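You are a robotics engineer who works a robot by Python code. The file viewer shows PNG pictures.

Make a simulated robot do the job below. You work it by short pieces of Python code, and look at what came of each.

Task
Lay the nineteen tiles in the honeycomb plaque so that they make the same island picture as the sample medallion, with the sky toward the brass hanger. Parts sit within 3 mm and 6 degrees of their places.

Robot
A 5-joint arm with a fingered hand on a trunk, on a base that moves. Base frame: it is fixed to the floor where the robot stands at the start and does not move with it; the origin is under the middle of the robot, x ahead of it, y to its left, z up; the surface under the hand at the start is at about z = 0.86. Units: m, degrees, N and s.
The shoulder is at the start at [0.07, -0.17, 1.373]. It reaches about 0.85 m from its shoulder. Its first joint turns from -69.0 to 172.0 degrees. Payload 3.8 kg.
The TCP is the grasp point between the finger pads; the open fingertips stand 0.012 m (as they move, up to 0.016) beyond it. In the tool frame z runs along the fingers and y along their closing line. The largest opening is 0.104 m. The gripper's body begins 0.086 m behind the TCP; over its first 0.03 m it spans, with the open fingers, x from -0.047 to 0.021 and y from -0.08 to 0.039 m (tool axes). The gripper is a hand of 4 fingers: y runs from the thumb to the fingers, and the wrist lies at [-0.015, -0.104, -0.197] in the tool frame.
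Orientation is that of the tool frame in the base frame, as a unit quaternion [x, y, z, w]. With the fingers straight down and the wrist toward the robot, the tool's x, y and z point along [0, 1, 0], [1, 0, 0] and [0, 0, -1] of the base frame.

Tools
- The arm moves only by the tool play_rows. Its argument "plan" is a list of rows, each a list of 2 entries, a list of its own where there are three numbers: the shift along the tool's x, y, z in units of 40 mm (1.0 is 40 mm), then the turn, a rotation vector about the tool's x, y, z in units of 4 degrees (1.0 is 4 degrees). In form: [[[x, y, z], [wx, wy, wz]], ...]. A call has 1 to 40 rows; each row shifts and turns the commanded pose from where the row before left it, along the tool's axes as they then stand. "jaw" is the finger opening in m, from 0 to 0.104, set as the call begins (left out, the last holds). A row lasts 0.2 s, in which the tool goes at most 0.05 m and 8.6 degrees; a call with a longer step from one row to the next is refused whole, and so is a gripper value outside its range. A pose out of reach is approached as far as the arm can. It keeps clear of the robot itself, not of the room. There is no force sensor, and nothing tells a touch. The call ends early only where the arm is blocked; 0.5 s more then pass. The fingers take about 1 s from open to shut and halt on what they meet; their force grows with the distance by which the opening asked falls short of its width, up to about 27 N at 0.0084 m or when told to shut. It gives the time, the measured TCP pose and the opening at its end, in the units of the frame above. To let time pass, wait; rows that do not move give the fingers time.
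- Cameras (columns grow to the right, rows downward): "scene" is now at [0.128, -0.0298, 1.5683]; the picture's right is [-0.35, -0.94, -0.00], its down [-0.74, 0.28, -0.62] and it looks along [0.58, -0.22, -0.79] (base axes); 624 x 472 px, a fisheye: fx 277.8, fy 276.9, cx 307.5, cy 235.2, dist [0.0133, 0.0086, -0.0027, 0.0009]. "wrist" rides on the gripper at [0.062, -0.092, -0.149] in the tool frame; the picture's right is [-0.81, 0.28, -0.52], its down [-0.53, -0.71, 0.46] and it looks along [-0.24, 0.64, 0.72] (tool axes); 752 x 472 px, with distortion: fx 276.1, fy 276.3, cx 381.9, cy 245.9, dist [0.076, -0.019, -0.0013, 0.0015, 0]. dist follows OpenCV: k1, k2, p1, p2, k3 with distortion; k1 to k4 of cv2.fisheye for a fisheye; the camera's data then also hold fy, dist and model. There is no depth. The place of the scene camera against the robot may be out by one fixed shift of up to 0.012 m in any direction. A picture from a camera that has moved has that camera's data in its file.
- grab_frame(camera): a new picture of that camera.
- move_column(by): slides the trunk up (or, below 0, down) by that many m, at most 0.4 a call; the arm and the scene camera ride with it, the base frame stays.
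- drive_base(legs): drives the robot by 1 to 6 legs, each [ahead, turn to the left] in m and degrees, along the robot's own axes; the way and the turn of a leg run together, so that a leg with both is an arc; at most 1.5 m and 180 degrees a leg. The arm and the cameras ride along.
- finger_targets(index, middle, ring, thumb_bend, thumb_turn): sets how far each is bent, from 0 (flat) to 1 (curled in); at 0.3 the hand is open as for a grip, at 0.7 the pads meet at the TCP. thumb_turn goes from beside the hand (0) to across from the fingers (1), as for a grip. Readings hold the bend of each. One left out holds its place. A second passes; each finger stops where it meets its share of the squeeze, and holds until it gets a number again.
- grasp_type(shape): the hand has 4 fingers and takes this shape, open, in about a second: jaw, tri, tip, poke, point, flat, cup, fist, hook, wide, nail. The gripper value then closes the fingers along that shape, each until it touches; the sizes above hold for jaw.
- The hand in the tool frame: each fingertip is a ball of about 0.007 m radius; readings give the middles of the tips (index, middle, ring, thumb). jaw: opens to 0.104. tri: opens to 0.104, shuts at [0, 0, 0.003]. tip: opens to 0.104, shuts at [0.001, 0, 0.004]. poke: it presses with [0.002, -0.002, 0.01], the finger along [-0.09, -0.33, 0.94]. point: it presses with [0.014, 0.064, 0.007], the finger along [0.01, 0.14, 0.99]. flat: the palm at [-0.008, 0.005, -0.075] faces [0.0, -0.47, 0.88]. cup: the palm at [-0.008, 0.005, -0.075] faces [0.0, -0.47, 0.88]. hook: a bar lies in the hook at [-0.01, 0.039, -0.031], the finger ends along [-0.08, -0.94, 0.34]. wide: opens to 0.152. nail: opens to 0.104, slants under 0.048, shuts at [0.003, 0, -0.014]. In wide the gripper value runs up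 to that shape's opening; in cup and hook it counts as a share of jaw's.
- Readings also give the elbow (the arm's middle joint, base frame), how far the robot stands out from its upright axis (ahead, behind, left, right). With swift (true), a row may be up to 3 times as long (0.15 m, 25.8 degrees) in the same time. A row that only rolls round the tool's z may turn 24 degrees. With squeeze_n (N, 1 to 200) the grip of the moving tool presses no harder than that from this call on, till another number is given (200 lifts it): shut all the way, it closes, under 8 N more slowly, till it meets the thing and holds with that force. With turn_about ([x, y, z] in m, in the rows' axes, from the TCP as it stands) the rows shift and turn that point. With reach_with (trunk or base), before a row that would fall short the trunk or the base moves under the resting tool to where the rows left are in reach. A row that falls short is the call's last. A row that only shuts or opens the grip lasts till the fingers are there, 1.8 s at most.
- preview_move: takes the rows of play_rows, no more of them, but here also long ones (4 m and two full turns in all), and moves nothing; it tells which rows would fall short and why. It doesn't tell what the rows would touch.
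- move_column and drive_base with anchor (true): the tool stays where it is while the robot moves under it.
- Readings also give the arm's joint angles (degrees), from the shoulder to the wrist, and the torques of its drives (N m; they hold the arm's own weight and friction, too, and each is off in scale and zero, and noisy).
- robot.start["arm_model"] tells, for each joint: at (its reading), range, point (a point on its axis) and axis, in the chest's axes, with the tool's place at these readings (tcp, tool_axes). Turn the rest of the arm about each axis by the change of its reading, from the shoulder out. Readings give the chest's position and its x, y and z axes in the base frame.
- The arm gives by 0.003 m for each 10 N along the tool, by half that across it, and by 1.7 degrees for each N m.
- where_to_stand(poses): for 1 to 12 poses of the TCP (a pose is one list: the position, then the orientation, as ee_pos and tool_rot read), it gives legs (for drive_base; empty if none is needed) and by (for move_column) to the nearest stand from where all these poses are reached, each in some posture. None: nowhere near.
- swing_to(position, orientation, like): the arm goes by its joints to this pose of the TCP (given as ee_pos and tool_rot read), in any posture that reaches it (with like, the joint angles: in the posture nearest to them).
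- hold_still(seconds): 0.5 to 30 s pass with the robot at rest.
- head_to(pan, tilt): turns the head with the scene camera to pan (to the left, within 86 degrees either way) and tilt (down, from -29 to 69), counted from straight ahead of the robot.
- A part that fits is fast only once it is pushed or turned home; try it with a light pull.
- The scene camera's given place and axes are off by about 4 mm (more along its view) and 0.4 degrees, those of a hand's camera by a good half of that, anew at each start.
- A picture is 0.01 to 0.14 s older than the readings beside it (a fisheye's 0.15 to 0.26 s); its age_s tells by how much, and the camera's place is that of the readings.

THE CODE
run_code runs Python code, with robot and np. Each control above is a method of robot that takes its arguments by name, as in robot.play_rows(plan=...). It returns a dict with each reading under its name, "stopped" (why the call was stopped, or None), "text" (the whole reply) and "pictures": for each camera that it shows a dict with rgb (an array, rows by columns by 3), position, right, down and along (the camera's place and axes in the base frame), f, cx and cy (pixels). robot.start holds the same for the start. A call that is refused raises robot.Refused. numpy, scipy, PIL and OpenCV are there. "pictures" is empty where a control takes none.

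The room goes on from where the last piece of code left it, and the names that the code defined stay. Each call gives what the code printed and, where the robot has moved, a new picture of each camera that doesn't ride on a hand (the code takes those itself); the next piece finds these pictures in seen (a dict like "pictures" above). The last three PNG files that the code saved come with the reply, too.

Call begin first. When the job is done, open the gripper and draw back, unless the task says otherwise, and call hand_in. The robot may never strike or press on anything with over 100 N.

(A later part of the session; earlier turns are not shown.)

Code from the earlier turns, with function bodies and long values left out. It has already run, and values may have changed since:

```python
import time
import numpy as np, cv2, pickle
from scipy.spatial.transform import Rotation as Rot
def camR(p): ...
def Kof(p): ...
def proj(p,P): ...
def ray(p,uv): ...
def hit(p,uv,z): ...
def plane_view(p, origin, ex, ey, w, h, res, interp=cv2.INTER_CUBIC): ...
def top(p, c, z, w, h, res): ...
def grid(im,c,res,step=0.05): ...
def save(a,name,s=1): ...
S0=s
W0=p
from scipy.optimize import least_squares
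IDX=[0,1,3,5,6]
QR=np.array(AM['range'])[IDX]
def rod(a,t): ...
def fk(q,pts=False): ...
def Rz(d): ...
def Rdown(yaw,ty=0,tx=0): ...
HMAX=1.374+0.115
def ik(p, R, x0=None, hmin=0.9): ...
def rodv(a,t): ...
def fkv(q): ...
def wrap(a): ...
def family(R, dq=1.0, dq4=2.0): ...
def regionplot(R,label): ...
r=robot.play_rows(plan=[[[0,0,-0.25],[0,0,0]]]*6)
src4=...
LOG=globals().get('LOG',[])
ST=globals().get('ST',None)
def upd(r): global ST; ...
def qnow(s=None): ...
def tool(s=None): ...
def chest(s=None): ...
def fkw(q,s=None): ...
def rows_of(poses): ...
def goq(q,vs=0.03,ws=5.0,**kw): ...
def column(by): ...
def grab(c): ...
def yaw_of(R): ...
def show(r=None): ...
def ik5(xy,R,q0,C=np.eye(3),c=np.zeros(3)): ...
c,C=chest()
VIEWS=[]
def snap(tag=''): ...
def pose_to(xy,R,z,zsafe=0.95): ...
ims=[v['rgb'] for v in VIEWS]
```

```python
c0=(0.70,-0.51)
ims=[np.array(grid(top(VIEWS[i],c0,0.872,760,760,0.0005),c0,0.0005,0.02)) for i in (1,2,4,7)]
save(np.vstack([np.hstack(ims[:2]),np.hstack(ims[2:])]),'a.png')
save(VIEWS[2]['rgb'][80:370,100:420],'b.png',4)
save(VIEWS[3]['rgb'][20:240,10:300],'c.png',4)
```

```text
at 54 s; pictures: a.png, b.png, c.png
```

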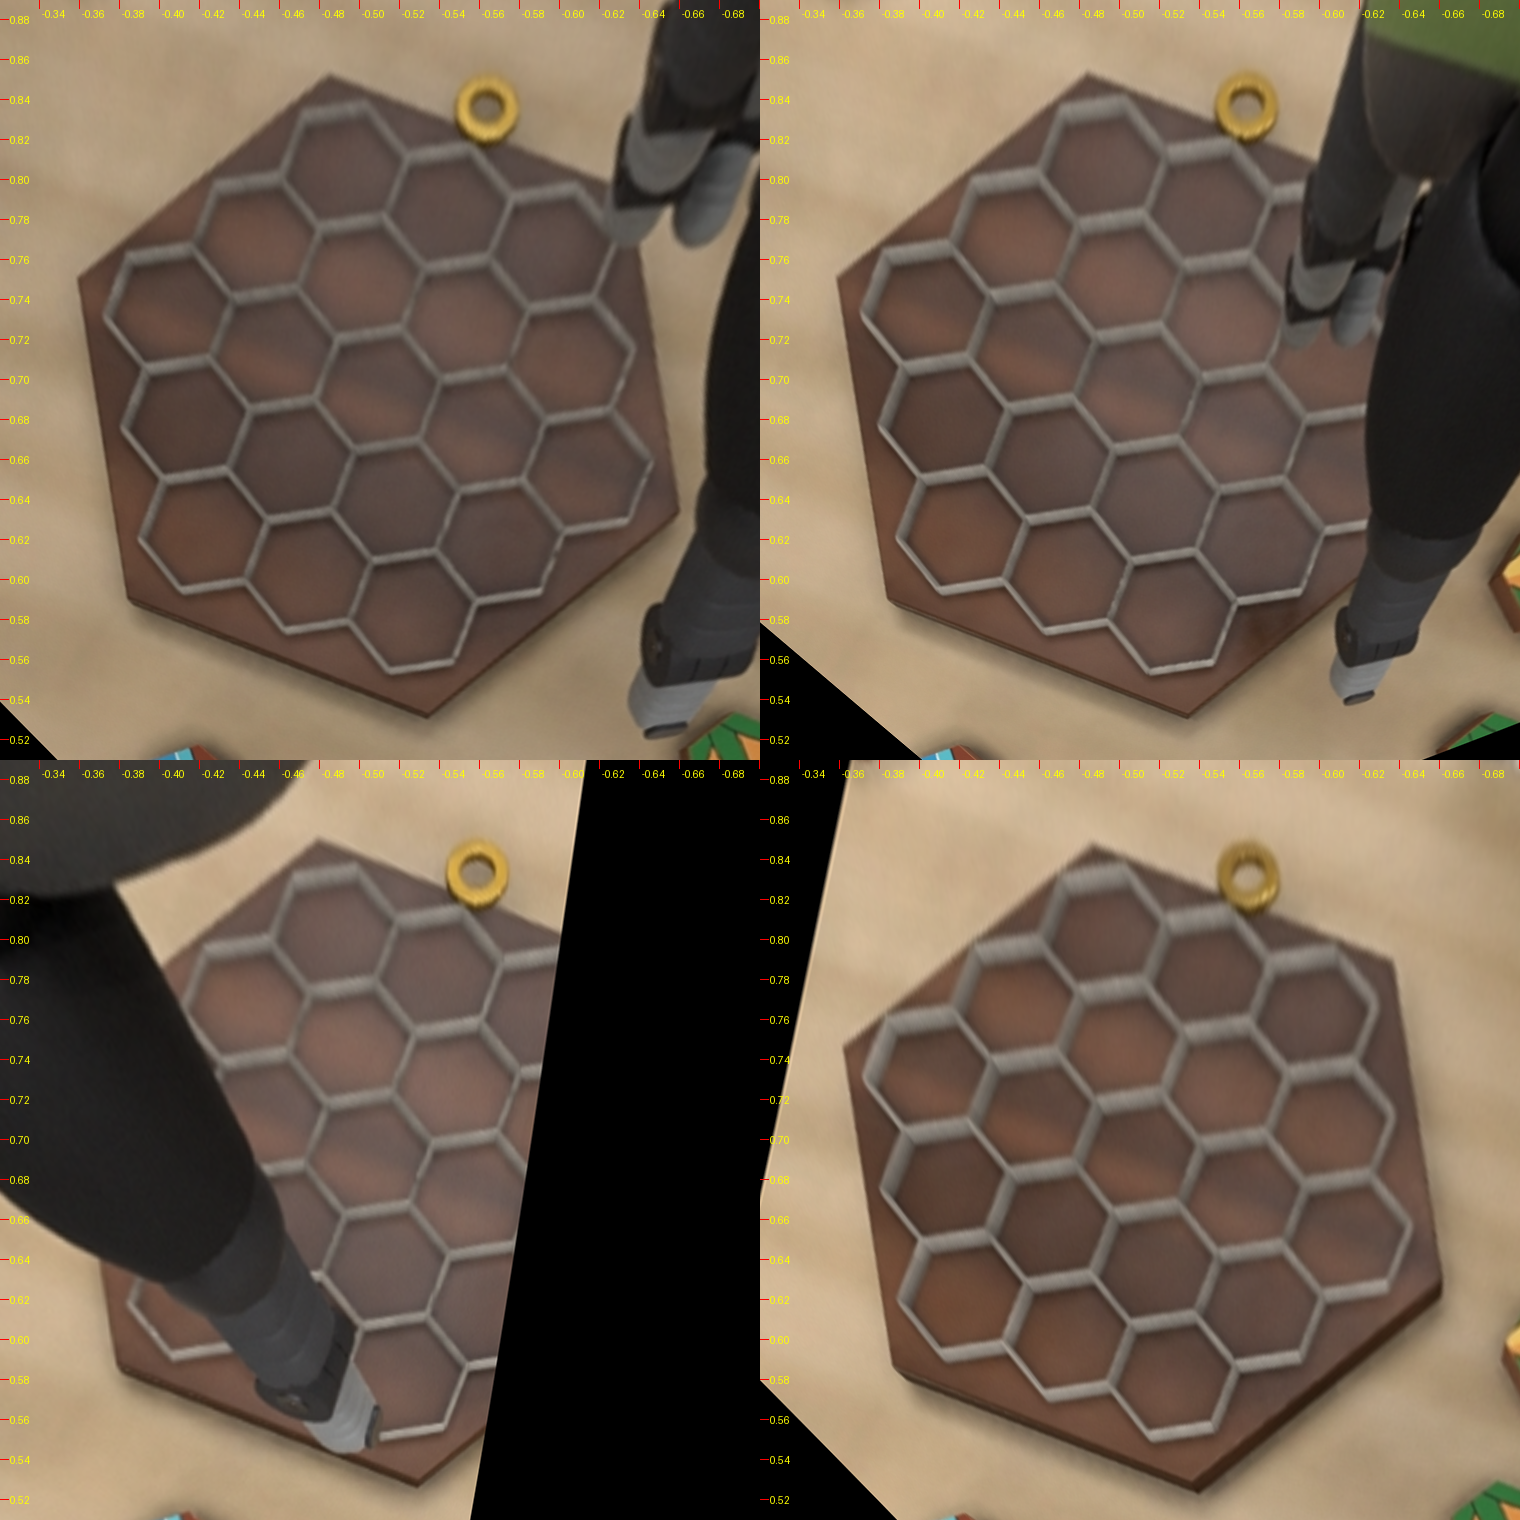

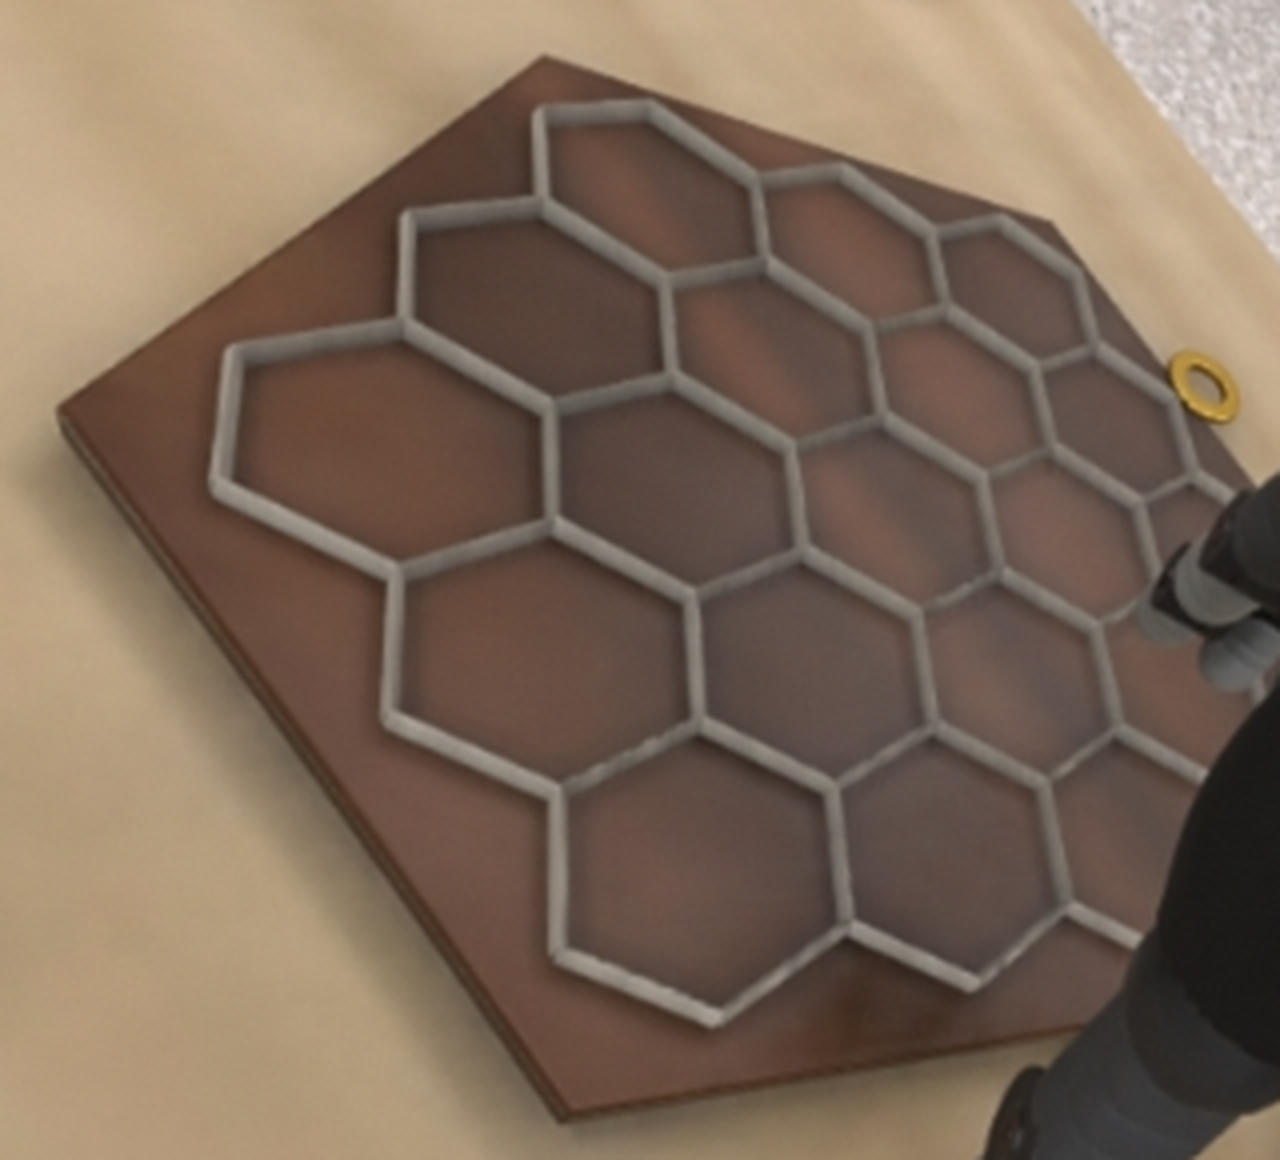

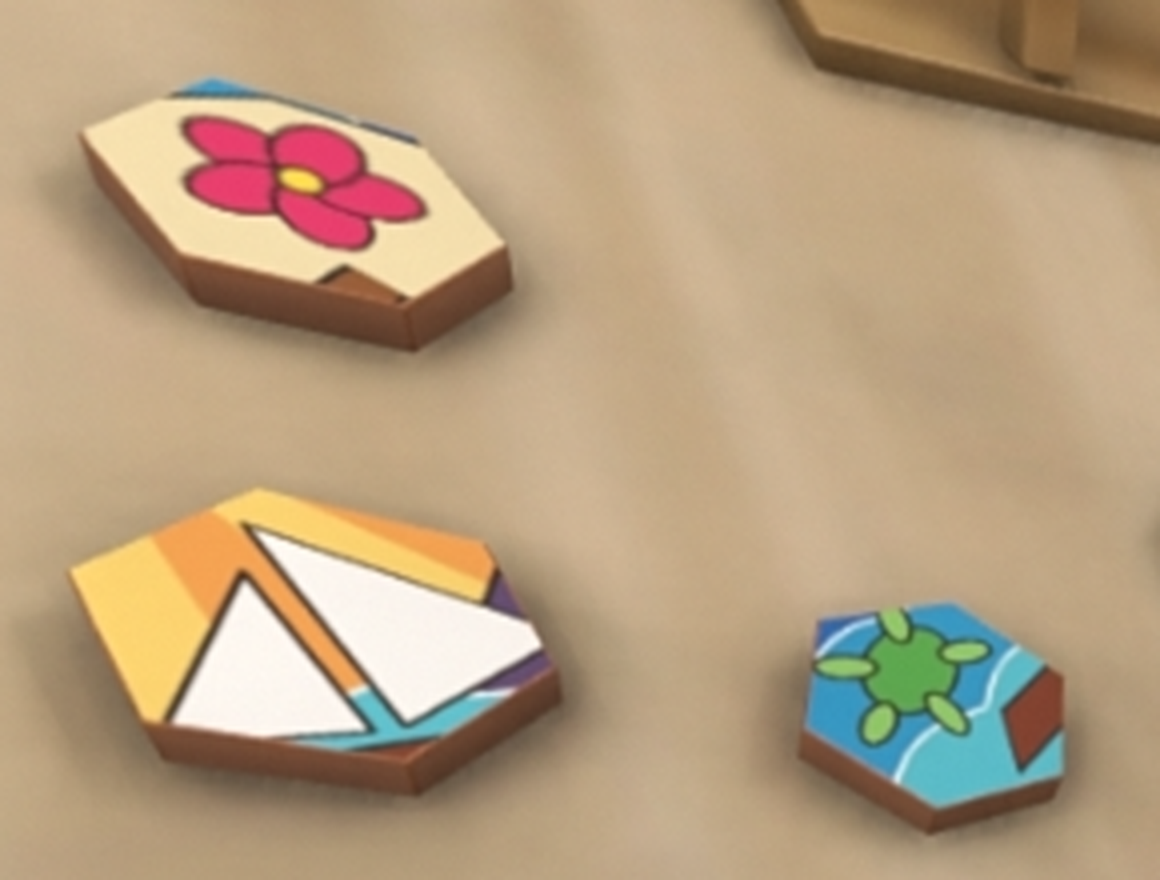

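```python
src5=r'''
from scipy.ndimage import map_coordinates, gaussian_filter, gaussian_filter1d
def polymask(pts):
    m=np.zeros((472,752),np.uint8); cv2.fillPoly(m,[np.array(pts,np.int32)],1); return m
MASK_OPEN=polymask([(326,395),(345,345),(378,315),(392,275),(402,256),(380,240),(384,215),(415,195),(435,172),(460,165),(550,185),(640,200),(700,178),(752,172),(752,472),(572,472),(570,440),(552,395),(500,362),(474,325),(425,362),(390,392),(362,402),(350,415),(332,413)])
def fixcam(p,he):
    # he: shift (mm, camera axes), turn (deg, camera axes), optional f scale
    Rc=Rot.from_matrix(camR(p).T).as_matrix(); q=dict(p)
    q['position']=np.array(p['position'])+Rc@(np.array(he[:3])/1000)
    R2=Rc@Rot.from_rotvec(np.radians(he[3:6])).as_matrix()
    q['right'],q['down'],q['along']=R2.T
    if len(he)>6: q['f']=p['f']*(1+he[6]/100); q['fy']=p['fy']*(1+he[6]/100); q['cx']=p['cx']+he[7]; q['cy']=p['cy']+he[8]
    return q
def samp(p,uv):
    im=p.get('flt')
    if im is None: im=p['flt']=p['rgb'].astype(np.float32)
    sh=uv.shape[:-1]; u=uv.reshape(-1,2)
    o=np.stack([map_coordinates(im[...,c],[u[:,1],u[:,0]],order=1,mode='nearest') for c in range(3)],-1)
    return o.reshape(sh+(3,))
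def valid(p,uv,mask):
    h,w=p['rgb'].shape[:2]
    ok=(uv[...,0]>3)&(uv[...,0]<w-4)&(uv[...,1]>3)&(uv[...,1]<h-4)
    if mask is not None:
        ok&=mask[np.clip(uv[...,1],0,h-1).astype(int),np.clip(uv[...,0],0,w-1).astype(int)]==0
    return ok
def u2(a): a=np.radians(a); return np.stack([np.cos(a),np.sin(a),0*a],-1)
TW=0.052; TH=0.012
def hexpts(W,n=7,span=0.8):
    # samples on a hexagon whose flats face 0,60,..; gives points, normals, tangents
    k=np.repeat(np.arange(6),n)*60.; s=np.tile(np.linspace(-span,span,n),6)
    N=u2(k); T=u2(k+90)
    return N*W/2+T*(s*W/2/np.sqrt(3))[:,None],N,T
def imnormal(p,X,N,T):
    uv=proj(p,X); t=proj(p,X+T*1e-3)-uv; t/=np.linalg.norm(t,axis=-1,keepdims=True)+1e-9
    n=np.stack([-t[...,1],t[...,0]],-1); s=np.sum(n*(proj(p,X+N*1e-3)-uv),-1)
    return uv,n*np.sign(s)[...,None],t,np.abs(s)
def profiles(p,uv,n,t,L,ds=0.25):
    d=np.arange(-L,L+1e-6,ds)
    G=uv[:,None,:]+d[None,:,None]*n[:,None,:]
    return d,sum(samp(p,G+k*t[:,None,:]) for k in (-1,0,1))/3
def peak(d,g,sig=None):
    w=g if sig is None else g*np.exp(-0.5*(d/sig)**2)
    loc=np.zeros_like(g,bool); loc[:,1:-1]=(g[:,1:-1]>=g[:,:-2])&(g[:,1:-1]>g[:,2:])
    w=np.where(loc,w,-1); i=np.clip(w.argmax(1),1,len(d)-2); r=np.arange(len(g))
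    a,b,c=g[r,i-1],g[r,i],g[r,i+1]; den=a-2*b+c
    off=np.where(den<-1e-9,0.5*(a-c)/np.where(den<-1e-9,den,-1),0)
    return d[i]+np.clip(off,-1,1)*(d[1]-d[0]),np.where(w.max(1)>0,b,0)
def edge_meas(p,X,N,T,mask,L=3,sig=2.0,thr=6):
    uv,n,t,s=imnormal(p,X,N,T)
    d,pr=profiles(p,uv,n,t,L+1)
    g=np.linalg.norm(gaussian_filter1d(pr,2.0,axis=1,order=1,mode='nearest'),axis=-1)*4
    o,st=peak(d,g,sig)
    ok=valid(p,uv,mask)&(st>thr)&(np.abs(o)<L)
    return uv+n*o[:,None],n,ok
def tile_model(x,W,th,n=7):
    # x: centre of top (3), angle
    P,N,T=hexpts(W,n); R=Rz(x[3]); return P@R.T+np.array(x[:3]),N@R.T,T@R.T
def tile_coarse(p,xy,z,mask,rng=0.012,W=None,ang=None):
    W=W or TW; res=0.0005; m=int((rng+0.036)/res)*2+1
    im=top(p,xy,z,m,m,res).astype(np.float32)
    j,i=np.meshgrid(np.arange(m)-(m-1)/2,np.arange(m)-(m-1)/2)
    ok=valid(p,proj(p,np.stack([xy[0]-i*res,xy[1]-j*res,0*i+z],-1)),mask)
    gx=-gaussian_filter(im,(1.2,1.2,0),order=(1,0,0)); gy=-gaussian_filter(im,(1.2,1.2,0),order=(0,1,0))
    best=(-1,); k=int(rng/res); c=(m-1)//2; P,N,T=hexpts(W,9,0.9)
    for a in (np.arange(0,60,2.) if ang is None else ang):
        R=Rz(a); Pp=P@R.T; S=np.zeros((2*k+1,2*k+1))
        for e in range(6):
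            n=u2(a+60.*e); t=u2(a+60.*e+90)
            G=np.clip(np.minimum(np.linalg.norm(gx*n[0]+gy*n[1],axis=-1)-np.linalg.norm(gx*t[0]+gy*t[1],axis=-1),14),0,None)*ok
            for q in Pp[e*9:e*9+9]:
                ii=c-int(round(q[0]/res)); jj=c-int(round(q[1]/res)); S+=G[ii-k:ii+k+1,jj-k:jj+k+1]
        i0,j0=np.unravel_index(S.argmax(),S.shape)
        if S.max()>best[0]: best=(S.max(),xy[0]-(i0-k)*res,xy[1]-(j0-k)*res,a)
    return np.array([best[1],best[2],z,best[3]]),best[0]/54
def tile_meas(p,x,mask,L=3,W=None,th=None):
    W=W or TW; th=th or TH
    X,N,T=tile_model(x,W,th); m,n,ok=edge_meas(p,X,N,T,mask,L,sig=L*0.6)
    Xb=X-[0,0,th]; vis=np.sum((np.array(p['position'])-Xb)*N,1)>0
    gap=np.linalg.norm(proj(p,Xb)-proj(p,X),axis=1)
    uv,nn,_,_=imnormal(p,X,N,T); gap=np.sum((proj(p,Xb)-uv)*nn,1)
    mb,nb,okb=edge_meas(p,Xb,N,T,mask,L,sig=L*0.6)
    ok&=~(vis&(gap<2.5)&(gap>0.3))
    return (m,n,ok),(mb,nb,okb&vis&(gap>3.5))
def tile_res(p,x,M,W=None,th=None,wb=0.5):
    W=W or TW; th=th or TH
    X,N,T=tile_model(x,W,th); (m,n,ok),(mb,nb,okb)=M
    return np.r_[np.sum((proj(p,X)-m)*n,1)[ok],wb*np.sum((proj(p,X-[0,0,th])-mb)*nb,1)[okb]]
def tile_fit(p,x,mask,freez=False):
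    x=np.array(x,float)
    for L in (3,2,1.6):
        M=tile_meas(p,x,mask,L)
        if M[0][2].sum()<8: return x,99,0
        f=lambda d: np.r_[tile_res(p,x+np.r_[d[:2]/1000,d[3]/1000*freez,d[2]],M),d*0.02]
        s=least_squares(f,np.zeros(4),loss='soft_l1',f_scale=0.3); d=s.x; x=x+np.r_[d[:2]/1000,d[3]/1000*freez,d[2]]
    return x,np.sqrt(np.mean(s.fun**2)),int(M[0][2].sum())
def draw_hex(im,p,x,s,W=None,col=(255,0,255),off=(0,0)):
    W=W or TW; V=u2(x[3]+30+60.*np.arange(7))*W/np.sqrt(3)+np.array(x[:3])
    uv=(proj(p,V)-off+0.5)*s-0.5
    if np.abs(uv).max()<1e4 and (proj(p,V)>-30).all(): cv2.polylines(im,[np.round(uv*8).astype(np.int32)],False,col,1,cv2.LINE_AA,3)
'''
open('h5.py','w').write(src5); exec(src5)
T0={'trunk':(0.485,-0.145),'flower':(0.459,-0.265),'sail':(0.409,-0.358),'turtle':(0.487,-0.41),'yfish':(0.396,-0.494),'bird2':(0.342,-0.608),'sea':(0.405,-0.695),'palm':(0.5,-0.693),'red':(0.60,-0.72)}
ALLV=[W0]+VIEWS
OBS={}
for vi,v in enumerate(ALLV):
    for nme,xy in T0.items():
        V=u2(60.*np.arange(6))*0.028+np.r_[xy,0.872]
        if valid(v,proj(v,V),MASK_OPEN).sum()<5: continue
        x,sc=tile_coarse(v,xy,0.872,MASK_OPEN); x,e,n=tile_fit(v,x,MASK_OPEN)
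        OBS[vi,nme]=x; print(vi,nme,x,'%.1f %.2f'%(sc,e),n)
```

```text
0 trunk [ 0.4854 -0.1462  0.872  21.3834] 10.8 0.71 30
0 flower [ 0.4582 -0.266   0.872  57.6711] 10.3 0.49 24
0 sail [ 0.4095 -0.3562  0.872  47.5714] 9.2 0.67 21
1 flower [ 0.4586 -0.2652  0.872  57.9677] 11.9 0.52 34
1 sail [ 0.4095 -0.3601  0.872  47.8592] 10.2 0.35 22
1 turtle [ 0.4872 -0.4124  0.872  18.4565] 10.8 0.55 28
1 yfish [ 0.3991 -0.4941  0.872  30.8836] 12.1 0.58 28
2 turtle [ 0.4892 -0.4151  0.872  19.4611] 10.2 0.48 21
3 red [ 0.6031 -0.7206  0.872  57.8044] 11.0 0.58 40
4 flower [ 0.4578 -0.267   0.872  52.9196] 11.0 0.67 29
4 sail [ 0.4094 -0.3607  0.872  47.5362] 8.9 0.59 31
4 turtle [ 0.4857 -0.4124  0.872  20.1493] 10.9 0.85 40
4 yfish [ 0.3984 -0.4958  0.872  30.8955] 10.0 0.96 33
4 palm [ 0.502  -0.689   0.872  37.3774] 10.8 0.71 39
5 trunk [ 0.4837 -0.1431  0.872  26.616 ] 10.2 0.37 41
5 flower [ 0.4579 -0.2615  0.872  57.5959] 11.2 0.54 42
5 sail [ 0.4093 -0.3554  0.872  48.0793] 10.1 0.70 39
5 turtle [ 0.4857 -0.4082  0.872  21.1043] 10.8 0.66 41
5 yfish [ 0.3981 -0.4911  0.872  24.6979] 11.8 0.77 28
6 trunk [ 0.4836 -0.1457  0.872  26.4395] 10.3 0.60 33
6 flower [ 0.4573 -0.2633  0.872  56.8609] 9.8 0.60 28
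6 sail [ 0.4102 -0.3576  0.872  47.6441] 9.4 0.78 33
6 turtle [ 0.4863 -0.4082  0.872  19.0467] 9.6 0.35 24
7 turtle [ 0.488  -0.4097  0.872  18.9872] 8.7 0.47 21
8 sea [ 0.4087 -0.6935  0.872  34.5535] 10.7 0.56 32
8 palm [ 0.5012 -0.6924  0.872  40.5647] 11.3 0.66 30
8 red [ 0.5986 -0.7227  0.872  58.2607] 7.5 0.50 26
at 54 s; pictures: none, as the robot has not moved
```

```python
names=sorted(set(n for _,n in OBS))
X0={n:np.median([x for (vi,m),x in OBS.items() if m==n],0) for n in names}
# per-observation free-size fit
def fit_size(p,x,mask,W):
    for L in (3,2.5,2,1.6):
        M=tile_meas(p,x,mask,L,W=W)
        s=least_squares(lambda d: tile_res(p,x+np.r_[d[:2]/1000,0,d[2]],M,W=W+d[3]/1000,wb=0.0),np.zeros(4),loss='soft_l1',f_scale=0.3); d=s.x
        x=x+np.r_[d[:2]/1000,0,d[2]]; W+=d[3]/1000
    return x,W,np.sqrt(np.mean(s.fun**2))
for (vi,n),x in OBS.items():
    x0=x.copy(); x0[3]=X0[n][3]
    x2,W,e=fit_size(ALLV[vi],x0,MASK_OPEN,0.050); print(vi,n,x2,'%.2f %.2f'%(W*1000,e))
```

```text
0 trunk [ 0.4854 -0.1463  0.872  26.557 ] 50.00 0.19
0 flower [ 0.4595 -0.2642  0.872  56.7422] 49.93 0.49
0 sail [ 0.41   -0.3572  0.872  48.043 ] 49.96 0.46
1 flower [ 0.4593 -0.2658  0.872  57.3996] 50.27 0.41
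1 sail [ 0.4102 -0.359   0.872  48.3704] 50.09 0.38
1 turtle [ 0.4876 -0.4124  0.872  18.8669] 50.63 0.24
1 yfish [ 0.3996 -0.495   0.872  30.815 ] 50.31 0.11
2 turtle [ 0.4892 -0.4139  0.872  19.1998] 50.17 0.31
3 red [ 0.6027 -0.7203  0.872  58.2227] 50.50 0.23
4 flower [ 0.4573 -0.2674  0.872  57.2363] 49.75 0.39
4 sail [ 0.4084 -0.3599  0.872  48.023 ] 49.77 0.37
4 turtle [ 0.485  -0.4128  0.872  19.3459] 50.04 0.19
4 yfish [ 0.3976 -0.4947  0.872  31.0176] 49.79 0.19
4 palm [ 0.501  -0.6891  0.872  38.3974] 50.21 0.18
5 trunk [ 0.4836 -0.1434  0.872  26.4912] 50.55 0.25
5 flower [ 0.4574 -0.2626  0.872  56.2991] 49.77 0.35
5 sail [ 0.4083 -0.3554  0.872  48.1952] 50.19 0.40
5 turtle [ 0.4857 -0.4087  0.872  19.3966] 50.34 0.27
5 yfish [ 0.398  -0.4912  0.872  30.9041] 50.09 0.22
6 trunk [ 0.4841 -0.1468  0.872  26.6887] 49.81 0.21
6 flower [ 0.458  -0.2643  0.872  57.313 ] 49.81 0.39
6 sail [ 0.4093 -0.3568  0.872  47.9522] 49.85 0.34
6 turtle [ 0.4859 -0.4095  0.872  19.0959] 50.02 0.23
7 turtle [ 0.4876 -0.4112  0.872  18.8195] 49.96 0.11
8 sea [ 0.4096 -0.6943  0.872  34.344 ] 49.93 0.33
8 palm [ 0.501  -0.6927  0.872  37.9452] 50.16 0.08
8 red [ 0.5977 -0.7225  0.872  56.505 ] 49.60 0.40
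at 54 s; pictures: none, as the robot has not moved
```

```python
src6=r'''
TW=0.050
CELLS=[(r,c) for r in range(5) for c in range(5-abs(r-2))]
def cell_unit(rc):
    r,c=rc; n=5-abs(r-2)
    return np.array([(2-r)*np.sqrt(3)/2,(n-1)/2-c,0])   # x toward hanger, y to the left
_E={}
for rc in CELLS:
    for k in range(6):
        m=cell_unit(rc)+u2(30+60.*k)/2; key=tuple(np.round(m[:2],3)+0.0)
        _E.setdefault(key,[m,30+60.*k,[]])[2].append(rc)
RIBS=list(_E.values())
_s=np.array([-0.55,0,0.55])/(2*np.sqrt(3))
RP=np.array([m+u2(a+90)*s for m,a,_ in RIBS for s in _s for sg in (0,1)])
RN=np.array([u2(a+180.*sg) for m,a,_ in RIBS for s in _s for sg in (0,1)])
RCELL=[cs for m,a,cs in RIBS for s in _s for sg in (0,1)]
RT=np.cross([0,0,1.],RN)
PG=dict(a=0.056,w=0.0015,h=0.003,W=0.28)
def plq_rib(p,x,g):
    R=Rz(x[3]); C=RP*g['a']@R.T+np.array(x[:3]); N=RN@R.T; T=RT@R.T
    o=np.array(p['position']); A=C+[0,0,g['h']]
    sh=np.sum((A-o)*N,1)*g['h']/(o[2]-A[:,2])
    X=np.where((sh>g['w'])[:,None],A,C+N*g['w'])
    return X,N,T
def plq_out(x,g):
    P,N,T=hexpts(g['W'],24,0.93); R=Rz(x[3]); return P@R.T+np.array(x[:3]),N@R.T,T@R.T
def rib_meas(p,x,g,mask,L=2.5,keep=None):
    X,N,T=plq_rib(p,x,g); uv,n,t,s=imnormal(p,X,N,T)
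    d,pr=profiles(p,uv,n,t,L+1)
    f=pr[...,1]+pr[...,2]-0.6*pr[...,0]
    gr=-gaussian_filter1d(f,2.0,axis=1,order=1,mode='nearest')*4
    o,st=peak(d,gr,L*0.7)
    ok=valid(p,uv,mask)&(st>5)&(np.abs(o)<L)
    if keep is not None: ok&=keep
    return uv+n*o[:,None],n,ok
def out_meas(p,x,g,mask,L=2.5):
    X,N,T=plq_out(x,g); m,n,ok=edge_meas(p,X,N,T,mask,L,sig=L,thr=12)
    far=np.sum((np.array(p['position'])-X)*N,1)<-0.005
    return m,n,ok&far
def plq_res(p,x,g,M):
    (m,n,ok),(m2,n2,ok2)=M
    return np.r_[np.sum((proj(p,plq_rib(p,x,g)[0])-m)*n,1)[ok]*0.6,np.sum((proj(p,plq_out(x,g)[0])-m2)*n2,1)[ok2]]
def cell_pose(x,rc,g=None):
    g=g or PG; return np.array(x[:3])+Rz(x[3])@cell_unit(rc)*g['a']
'''
open('h6.py','w').write(src6); exec(src6)
PX=np.array([0.694,-0.51,0.872,-21.])
PO={}
for vi,v in enumerate(ALLV):
    x=PX.copy(); g=dict(PG)
    for L in (5,4,3,2,2):
        M=(rib_meas(v,x,g,MASK_OPEN,L),out_meas(v,x,g,MASK_OPEN,L if L<4 else 7))
        def un(d): return x+np.r_[d[:2]/1000,0,d[2]],dict(a=g['a']+d[3]/1000,w=g['w']+d[4]/1000,h=g['h']+d[5]/1000,W=g['W']+d[6]/1000)
        s=least_squares(lambda d: np.r_[plq_res(v,*un(d),M),d*0.05],np.zeros(7),loss='soft_l1',f_scale=0.3); x,g=un(s.x)
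    print(vi,x,{k:round(a*1000,2) for k,a in g.items()},np.sqrt(np.mean(s.fun**2)).round(2),M[0][2].sum(),M[1][2].sum()); PO[vi]=(x,g,M)
```

```text
0 [  0.693   -0.5091   0.872  -21.1693] {'a': np.float64(55.77), 'w': np.float64(1.3), 'h': np.float64(5.6), 'W': np.float64(281.73)} 0.17 72 33
1 [  0.694   -0.5087   0.872  -21.078 ] {'a': np.float64(55.85), 'w': np.float64(1.08), 'h': np.float64(6.67), 'W': np.float64(282.93)} 0.2 337 61
2 [  0.6938  -0.5092   0.872  -21.1312] {'a': np.float64(55.59), 'w': np.float64(1.4), 'h': np.float64(5.83), 'W': np.float64(280.05)} 0.17 426 87
3 [  0.6939  -0.509    0.872  -21.0704] {'a': np.float64(55.72), 'w': np.float64(1.41), 'h': np.float64(5.75), 'W': np.float64(280.08)} 0.18 373 66
4 [  0.691   -0.5077   0.872  -21.1629] {'a': np.float64(55.71), 'w': np.float64(0.86), 'h': np.float64(6.05), 'W': np.float64(280.25)} 0.15 225 53
5 [  0.6912  -0.5041   0.872  -21.1593] {'a': np.float64(55.79), 'w': np.float64(1.19), 'h': np.float64(5.78), 'W': np.float64(280.12)} 0.19 217 28
6 [  0.6902  -0.5053   0.872  -21.0629] {'a': np.float64(55.55), 'w': np.float64(0.65), 'h': np.float64(6.51), 'W': np.float64(280.62)} 0.27 134 20
7 [  0.6924  -0.5093   0.872  -21.2383] {'a': np.float64(55.99), 'w': np.float64(1.17), 'h': np.float64(5.64), 'W': np.float64(280.89)} 0.21 206 49
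8 [  0.6895  -0.511    0.872  -21.1783] {'a': np.float64(55.25), 'w': np.float64(1.26), 'h': np.float64(6.15), 'W': np.float64(278.28)} 0.2 432 96
at 54 s; pictures: none, as the robot has not moved
```

```python
HE=np.zeros(9); PG=dict(a=0.0556,w=0.0013,h=0.006,W=0.28); ZT=0.872; TH=0.012
PX=np.array([0.6925,-0.508,0.872,-21.13])
TM={}
for (vi,n),x in OBS.items():
    x0=x.copy(); x0[3]=X0[n][3]; x2,e,k=tile_fit(ALLV[vi],x0,MASK_OPEN); OBS[vi,n]=x2
    TM[vi,n]=tile_meas(ALLV[vi],x2,MASK_OPEN,2)
PM={vi:PO[vi][2] for vi in PO}
X0={n:np.median([x for (vi,m),x in OBS.items() if m==n],0) for n in names}
def unpack(d):
    he=d[:9]; px=PX+np.r_[d[9:12]/1000,d[12]]; g={k:PG[k]+d[13+i]/1000 for i,k in enumerate('awhW')}
    zt=ZT+d[17]/1000; th=TH+d[18]/1000; W=0.05+d[19]/1000
    xs={n:np.r_[X0[n][:2]+d[20+3*i:22+3*i]/1000,zt,X0[n][3]+d[22+3*i]] for i,n in enumerate(names)}
    pv=d[20+3*len(names):].reshape(-1,6)
    return he,px,g,zt,th,W,xs,pv
def fun(d):
    he,px,g,zt,th,W,xs,pv=unpack(d); out=[]
    for vi,v in enumerate(ALLV):
        v=fixcam(v,he+np.r_[pv[vi],0,0,0]); out.append(plq_res(v,px,g,PM[vi])*0.6)
        for n in names:
            if (vi,n) in TM: out.append(tile_res(v,xs[n],TM[vi,n],W,th))
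    return np.concatenate(out+[(pv*[1,1,1,10,10,10]).ravel()*0.5,he[:6]*[.1,.1,.1,1,1,1]*0.5,he[6:]*1.0])
t=time.time()
s=least_squares(fun,np.zeros(20+3*len(names)+6*len(ALLV)),loss='soft_l1',f_scale=0.3,max_nfev=25)
he,px,g,zt,th,W,xs,pv=unpack(s.x); print(time.time()-t,np.sqrt(np.mean(s.fun**2)))
print('he',he,'\npx',px,g,'\nzt',zt,th,W); print(pv); print(xs)
```

```text
24.183911323547363 0.20827215619874717
he [-1.2605  2.5304 -2.4666  0.0771 -0.1139  0.0593  0.1469 -0.1867 -0.3199] 
px [  0.6908  -0.5083   0.8698 -21.1554] {'a': np.float64(0.05604713625042668), 'w': np.float64(0.00123982719823059), 'h': np.float64(0.006075484343452235), 'W': np.float64(0.28245009085390144)} 
zt 0.8664116017496357 0.01212550244002964 0.05104040007674243
[[-0.2046 -0.3603 -0.1934  0.0021 -0.0665 -0.002 ]
 [ 0.0677  0.3626  0.0752 -0.0841 -0.0621  0.1108]
 [-0.4532  0.6918 -1.0931  0.0369  0.0513  0.025 ]
 [-0.5245  0.3962 -0.0421 -0.0114 -0.0285  0.0753]
 [ 0.0299 -0.2633  0.7699  0.0052  0.0533 -0.0575]
 [-0.0143  0.0719 -0.5625 -0.1344  0.0899 -0.0195]
 [ 0.372  -0.3906  0.0957 -0.0271  0.0964 -0.0385]
 [ 0.0476  0.1041  0.8522  0.0825 -0.0491 -0.0661]
 [ 0.8561 -0.4651  0.0067  0.1142 -0.0337  0.0173]]
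{'flower': array([ 0.4567, -0.2621,  0.8664, 57.1893]), 'palm': array([ 0.5015, -0.6931,  0.8664, 38.2683]), 'red': array([ 0.6005, -0.723 ,  0.8664, 58.2118]), 'sail': array([ 0.4067, -0.3568,  0.8664, 48.0731]), 'sea': array([ 0.4081, -0.6948,  0.8664, 34.3828]), 'trunk': array([ 0.4833, -0.1418,  0.8664, 26.5454]), 'turtle': array([ 0.4851, -0.411 ,  0.8664, 19.1362]), 'yfish': array([ 0.3958, -0.4947,  0.8664, 30.8549])}
at 54 s; pictures: none, as the robot has not moved
```

```python
HE=he.copy(); PX=px.copy(); PG=dict(g); ZT=zt; TH=0.012; TW=0.0508
TA=-21.0; TO=np.array([0.565,0.243,0])
def toT(p): return (np.asarray(p,float)-TO[:np.shape(p)[-1]])@Rz(TA)[:np.shape(p)[-1],:np.shape(p)[-1]]
def frT(p): return np.asarray(p,float)@Rz(TA)[:np.shape(p)[-1],:np.shape(p)[-1]].T+TO[:np.shape(p)[-1]]
def topT(p,c,z,w,h,res): return plane_view(p,frT([c[0],c[1],z]),Rz(TA)@[0,-1,0],Rz(TA)@[-1,0,0],w,h,res)
a=grid(topT(V['f'],(0.35,-0.5),0.855,1400,900,0.0012),(0.35,-0.5),0.0012,0.1); a.save('a.png')
b=np.hstack([np.array(grid(top(fixcam(ALLV[5],HE),(0.05,0),z,700,700,0.0012),(0.05,0),0.0012,0.05)) for z in (0.15,0.28)]); save(b,'b.png')
def tri(obs):
    A=np.zeros((3,3)); b=np.zeros(3)
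    for p,uv in obs:
        d=ray(p,uv); M=np.eye(3)-np.outer(d,d); A+=M; b+=M@np.array(p['position'])
    return np.linalg.solve(A,b)
print('sample hanger',toT(tri([(ALLV[5],(554,94)),(S0,(150+541/4,120+122/4))])))
for nm,uv in dict(near=(191/1.3,268/1.3),far=(633/1.3,186/1.3)).items():
    for z in (0.8,0.9,1.0): print(nm,z,toT(hit(V['l'],uv,z)))
for uv in ((300/1.3,353/1.3),(590/1.3,264/1.3)): print('wall',toT(hit(V['l'],uv,0)))
print('shelf tri',toT(tri([(V['l'],(191/1.3,268/1.3)),(seen['scene'],(24,210))])))
```

```text
Traceback (most recent call last):
  File "code15", line 7, in <module>
    a=grid(topT(V['f'],(0.35,-0.5),0.855,1400,900,0.0012),(0.35,-0.5),0.0012,0.1); a.save('a.png')
                ~^^^^^
IndexError: only integers, slices (`:`), ellipsis (`...`), numpy.newaxis (`None`) and integer or boolean arrays are valid indices
at 54 s; pictures: none, as the robot has not moved
```

```python
def look(pan,tilt):
    upd(robot.head_to(pan=pan,tilt=tilt)); upd(robot.hold_still(seconds=0.5)); return grab('scene')
SV={}
SV['l_low']=look(50,25)
column(0.27)
SV['l']=look(50,35); SV['ll']=look(85,45); SV['f']=look(-15,50)
a=grid(topT(SV['f'],(0.35,-0.5),0.855,1400,900,0.0012),(0.35,-0.5),0.0012,0.1); a.save('a.png')
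b=np.hstack([np.array(grid(top(fixcam(ALLV[5],HE),(0.05,0),z,700,700,0.0012),(0.05,0),0.0012,0.05)) for z in (0.15,0.28)]); save(b,'b.png')
save(np.hstack([SV['l_low']['rgb'],SV['l']['rgb'],SV['ll']['rgb']]),'c.png')
def tri(obs):
    A=np.zeros((3,3)); b=np.zeros(3)
    for p,uv in obs:
        d=ray(p,uv); M=np.eye(3)-np.outer(d,d); A+=M; b+=M@np.array(p['position'])
    return np.linalg.solve(A,b)
print('sample hanger',toT(tri([(ALLV[5],(554,94)),(S0,(150+541/4,120+122/4))])))
```

```text
sample hanger [ 0.3132 -0.3476  1.136 ]
at 66 s; pictures: scene, a.png, b.png, c.png
```

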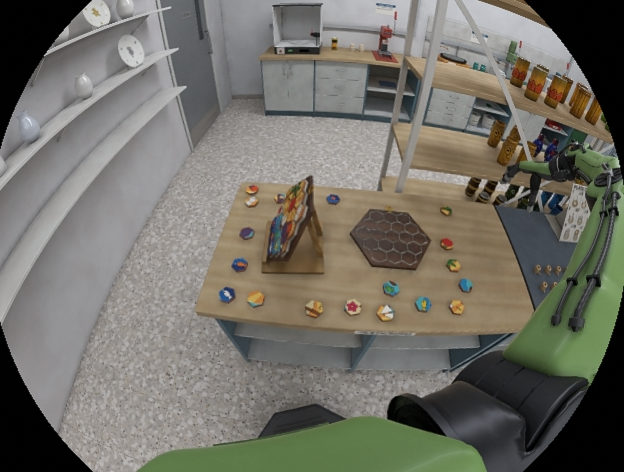

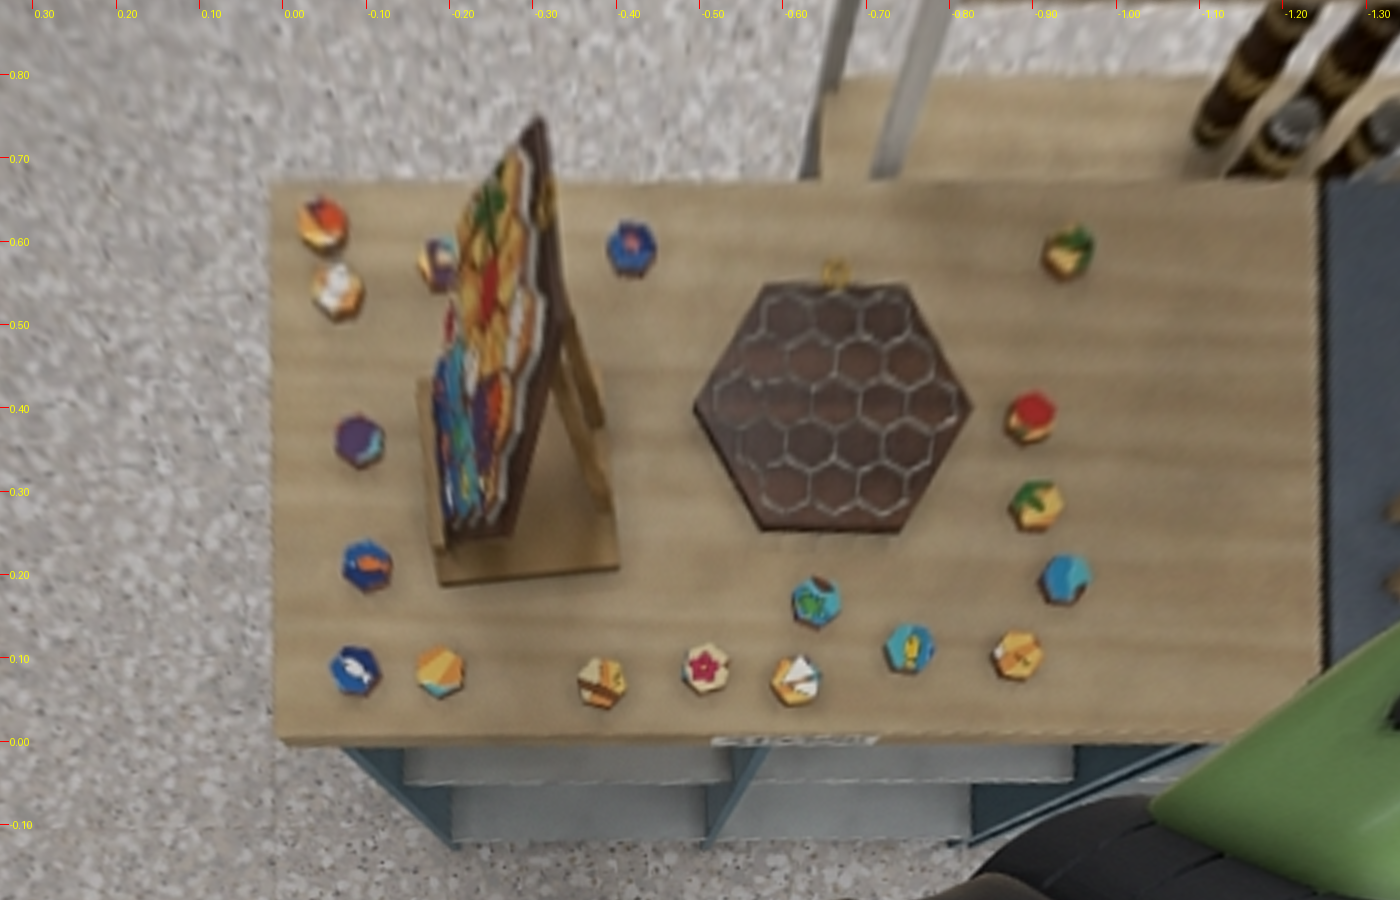

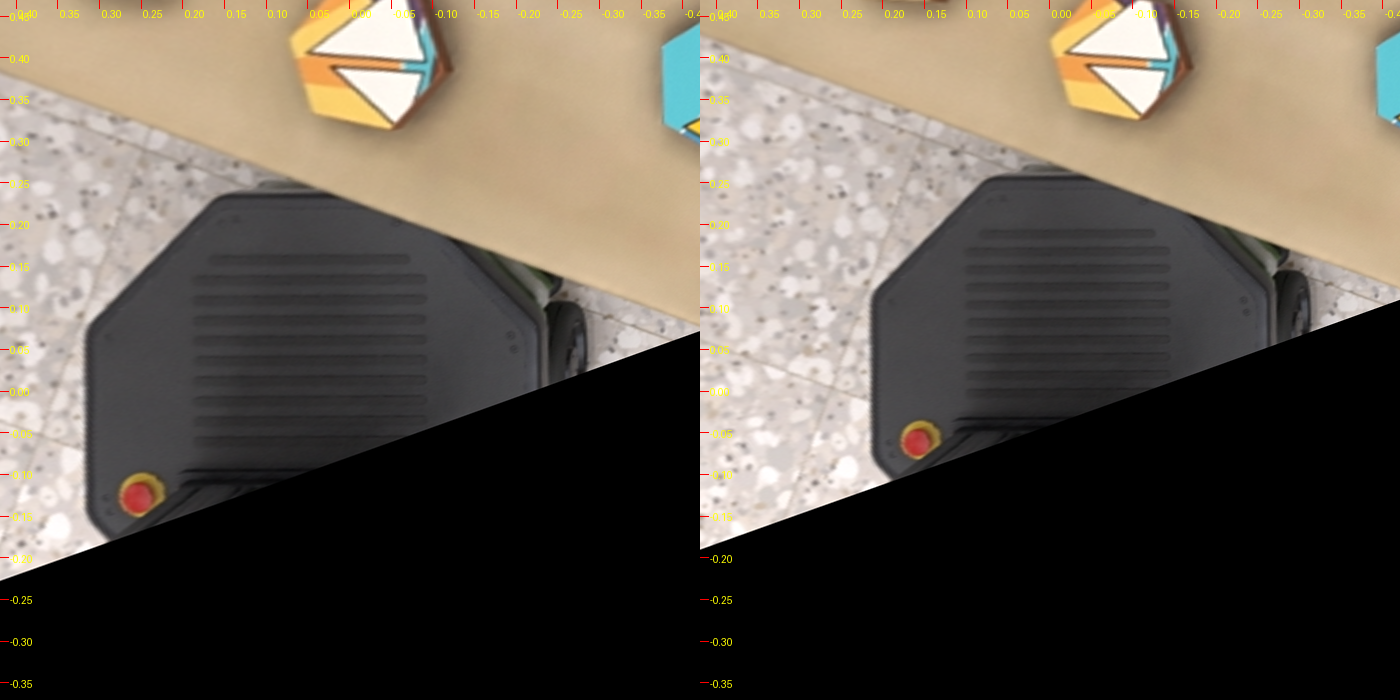

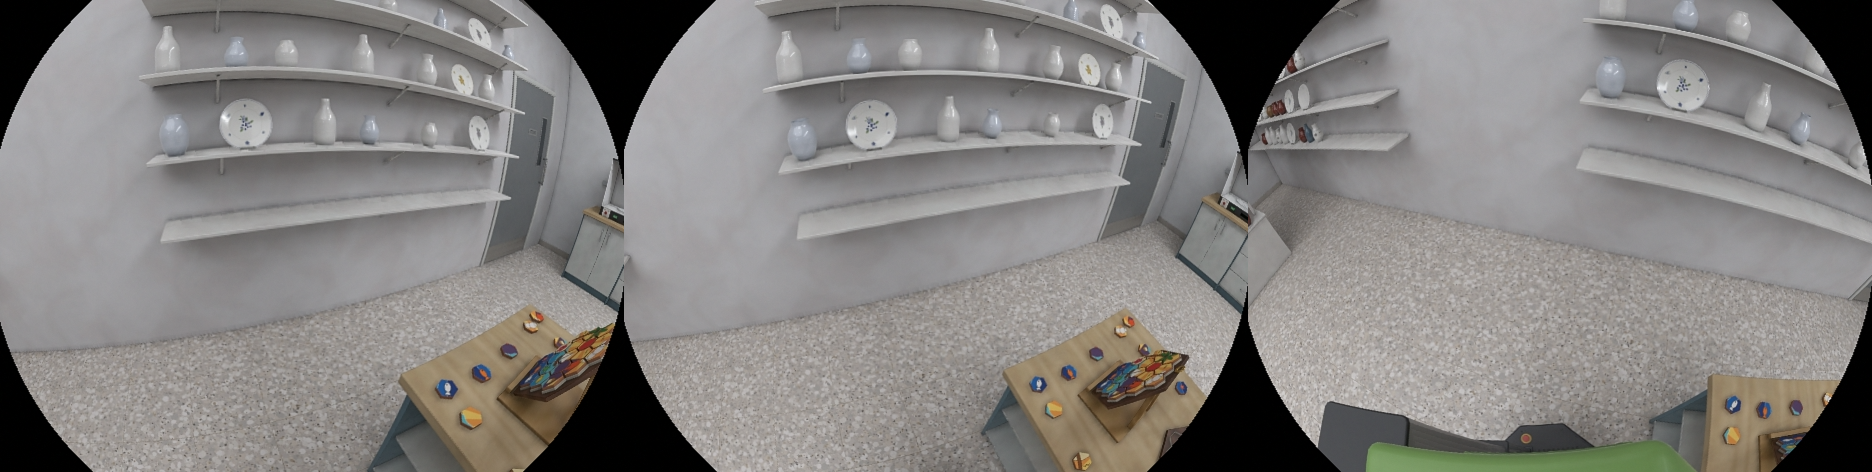

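```python
print('shelf near',toT(tri([(SV['l_low'],(161,241)),(SV['l'],(797-624,238))])))
print('shelf near2',toT(tri([(SV['l_low'],(146,165)),(SV['l'],(779-624,173))])))
print('shelf far',toT(tri([(SV['l_low'],(511,198)),(SV['l'],(1130-624,182))])))
print('wall',toT(hit(SV['l'],(820-624,304),0)),toT(hit(SV['l'],(1098-624,241),0)),toT(hit(SV['ll'],(1400-1248,208),0)))
print('behind',toT(hit(SV['ll'],(1292-1248,248),0)),toT(hit(SV['ll'],(1260-1248,290),0)))
print('post',toT(tri([(SV['f'],(402,176)),(S0,(385,146))])), toT(hit(SV['f'],(399,191),0.855)))
print('easel top',toT(tri([(SV['f'],(311,177)),(S0,(150+537/4,120+77/4))])))
src7=r'''
TA=-21.0; TO=np.array([0.565,0.243,0])
def toT(p): n=np.shape(p)[-1]; return (np.asarray(p,float)-TO[:n])@Rz(TA)[:n,:n]
def frT(p): n=np.shape(p)[-1]; return np.asarray(p,float)@Rz(TA)[:n,:n].T+TO[:n]
def topT(p,c,z,w,h,res): return plane_view(p,frT([c[0],c[1],z]),Rz(TA)@[0,-1,0],Rz(TA)@[-1,0,0],w,h,res)
def baseT(s=None):
    b=(s or ST)['robot x, y, heading']; return np.r_[toT(b[:2]),wrap(b[2]-TA)]
# obstacles for the arm (table frame): lo, hi
BOX=np.array([[[0.15,-0.30,0],[0.48,-0.16,1.06]],[[0.15,-0.37,0],[0.48,-0.24,1.16]],[[0.19,-0.42,0],[0.45,-0.30,1.0]],   # easel
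 [[0.665,-5,0],[1.15,-0.68,2.4]],[[0.08,-5,0],[0.67,-1.26,1.35]],[[-5,0.97,0],[5,3,3]],[[-5,-5,0],[-1.75,5,3]]])
FLOORBOX=np.array([[[0,-5],[0.67,0.012]],[[0.66,-5],[1.15,-0.68]],[[-5,0.99],[5,3]],[[-5,-5],[-1.75,5]],[[2.4,-5],[5,5]]])
def spheres(q,h):
    p,R,P=fk(q,True); S=[]
    for s in np.linspace(0,1,5): S.append(np.r_[P[1]+(P[2]-P[1])*s,0.065])
    for s in np.linspace(0.25,1,4): S.append(np.r_[P[2]+(P[3]-P[2])*s,0.055])
    for t,r in [((-0.015,-0.104,-0.197),0.055),((-0.012,-0.06,-0.14),0.055),((-0.012,-0.01,-0.09),0.05),((0.062,-0.092,-0.149),0.035),((-0.01,0.04,-0.04),0.04),((0,-0.04,-0.03),0.025),((0,0,-0.01),0.035)]:
        S.append(np.r_[p+R@np.array(t),r])
    S=np.array(S); S[:,2]+=h; return S
def boxdist(P,B):
    d=np.maximum(np.maximum(B[:,0]-P[...,None,:],P[...,None,:]-B[:,1]),0)
    return np.linalg.norm(d,axis=-1).min(-1)
def clear(B,S):
    # B: (n,3) base poses in table frame; S spheres in robot frame -> clearance of base, of arm
    B=np.atleast_2d(B); a=np.radians(B[:,2]); c,s=np.cos(a)[:,None],np.sin(a)[:,None]
    P=np.stack([B[:,:1]+c*S[:,0]-s*S[:,1],B[:,1:2]+s*S[:,0]+c*S[:,1],np.tile(S[:,2],(len(B),1))],-1)
    return boxdist(B[:,:2],FLOORBOX)-0.31,(boxdist(P,BOX)-S[:,3]).min(1)
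def seg_ok(a,b,S,mb,ma):
    n=int(max(np.linalg.norm(b[:2]-a[:2])/0.03,abs(b[2]-a[2])/3))+2
    cb,ca=clear(a+(b-a)*np.linspace(0,1,n)[:,None],S); return cb.min()>=mb and ca.min()>=ma
def plan_base(goal,S,start=None,mb=0.02,ma=0.04):
    import heapq
    start=baseT() if start is None else np.array(start,float); goal=np.array(goal,float)
    cb,ca=clear(np.array([start,goal]),S); mb=min(mb,cb.min()-0.002); ma=min(ma,ca.min()-0.004)
    pts=[start[:2],goal[:2]]
    for b in (start,goal):
        for d in (-0.35,-0.15,0.15,0.35): pts.append(b[:2]+u2(b[2])[:2]*d)
    pts+=[np.array(x) for x in [(-0.42,0.42),(-0.6,0.45),(-0.45,0.0),(-0.7,0),(-0.7,-0.5),(-0.45,-0.5),(0.3,0.42),(0.8,0.42),(1.12,0.42),(1.15,0.0),(1.4,0.2),(-0.9,0.2)]]
    pts=[p for i,p in enumerate(pts) if i<2 or boxdist(p,FLOORBOX)-0.31>=mb]
    def turns(p,h0,h1):
        d=float(wrap(h1-h0))
        for t in (d,d-360*np.sign(d)):
            if abs(t)<0.05 or (abs(t)<300 and seg_ok(np.r_[p,h0],np.r_[p,h0+t],S,mb,ma)): return t
    pq=[(0,0,0,start[2],[])]; done=set(); k=0; cache={}
    while pq:
        cost,_,i,h,legs=heapq.heappop(pq)
        if i==-1: return legs
        key=(i,round(float(wrap(h))))
        if key in done: continue
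        done.add(key)
        if i==1 or (i==0 and np.linalg.norm(pts[0]-pts[1])<0.004):
            t=turns(pts[i],h,goal[2])
            if t is not None: k+=1; heapq.heappush(pq,(cost+abs(t)/120,k,-1,goal[2],legs+[('t',goal[2],t)]))
            if i==1: continue
        for j in range(1,len(pts)):
            d=pts[j]-pts[i]; L=np.linalg.norm(d)
            if j==i or L<0.004: continue
            for sg in (1,-1):
                hh=np.degrees(np.arctan2(sg*d[1],sg*d[0]))
                if (i,j,sg) not in cache: cache[i,j,sg]=seg_ok(np.r_[pts[i],hh],np.r_[pts[j],hh],S,mb,ma)
                if not cache[i,j,sg]: continue
                t=turns(pts[i],h,hh)
                if t is None: continue
                k+=1; heapq.heappush(pq,(cost+abs(t)/120+L+0.25,k,j,hh,legs+[('t',hh,t),('g',pts[j],sg)]))
    return None
def turn_by(t):
    legs=[[0,t]] if abs(t)<=180 else [[0,t/2],[0,t/2]]
    return upd(robot.drive_base(legs=legs))
def run_base(legs,verbose=False):
    for i,l in enumerate(legs):
        b=baseT()
        if l[0]=='t':
            h=l[1]
            if i+1<len(legs):
                d=(legs[i+1][1]-b[:2])*legs[i+1][2]
                if np.linalg.norm(d)>0.05: h=np.degrees(np.arctan2(d[1],d[0]))
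            t=l[2]+float(wrap(h-b[2]-l[2]))
            if abs(t)<0.4: continue
            r=turn_by(t)
            e=float(wrap(h-baseT()[2]))
            if abs(e)>1.5 and not r['stopped']: r=turn_by(e)
        else:
            d=float((l[1]-b[:2])@u2(b[2])[:2])
            if abs(d)<0.003: continue
            r=upd(robot.drive_base(legs=[[d,0]] if abs(d)<1.5 else [[d/2,0]]*2))
        if verbose: print(l[0],np.round(l[1],3),baseT())
        if r['stopped']: raise RuntimeError('base stopped')
def drive_to(goal,verbose=False):
    S=spheres(qnow(),ST['chest position'][2]); legs=plan_base(goal,S)
    if legs is None: raise RuntimeError('no path')
    run_base(legs,verbose); return baseT()
'''
open('h7.py','w').write(src7); exec(src7)
print(baseT())
q,e=ik5((0.45,-0.35),Rdown(0),qnow()); print(q,e,fk(q)[0])
t=time.time(); print(plan_base((0.0,0.55,-50),spheres(q,1.48)),time.time()-t)
```

```text
shelf near [-0.6809  0.9957  0.8849]
shelf near2 [-0.6755  0.9712  1.2747]
shelf far [2.1613 1.0521 0.8504]
wall [-0.7697  1.3343  0.    ] [2.2306 1.2295 0.    ] [-2.6042  1.2314  0.    ]
behind [-3.7225  0.2617  0.    ] [-3.6641 -0.3631  0.    ]
post [ 0.7774 -0.7594  0.8691] [ 0.6859 -0.7269  0.855 ]
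easel top [ 0.3493 -0.344   1.1556]
[-0.4392 -0.4262 21.1   ]
[-52.997  122.3375 118.2093 -28.193  122.3478] 8.127739652266804e-14 [ 0.45   -0.35   -0.3569]
[('t', np.float64(-88.55271774766702), -109.65271774766701), ('g', array([-0.45,  0.  ]), -1), ('t', np.float64(-129.28940686250036), -40.736689114833325), ('g', array([0.  , 0.55]), -1), ('t', np.float64(-50.0), 79.28940686250036)] 1.3835077285766602
at 66 s; pictures: none, as the robot has not moved
```

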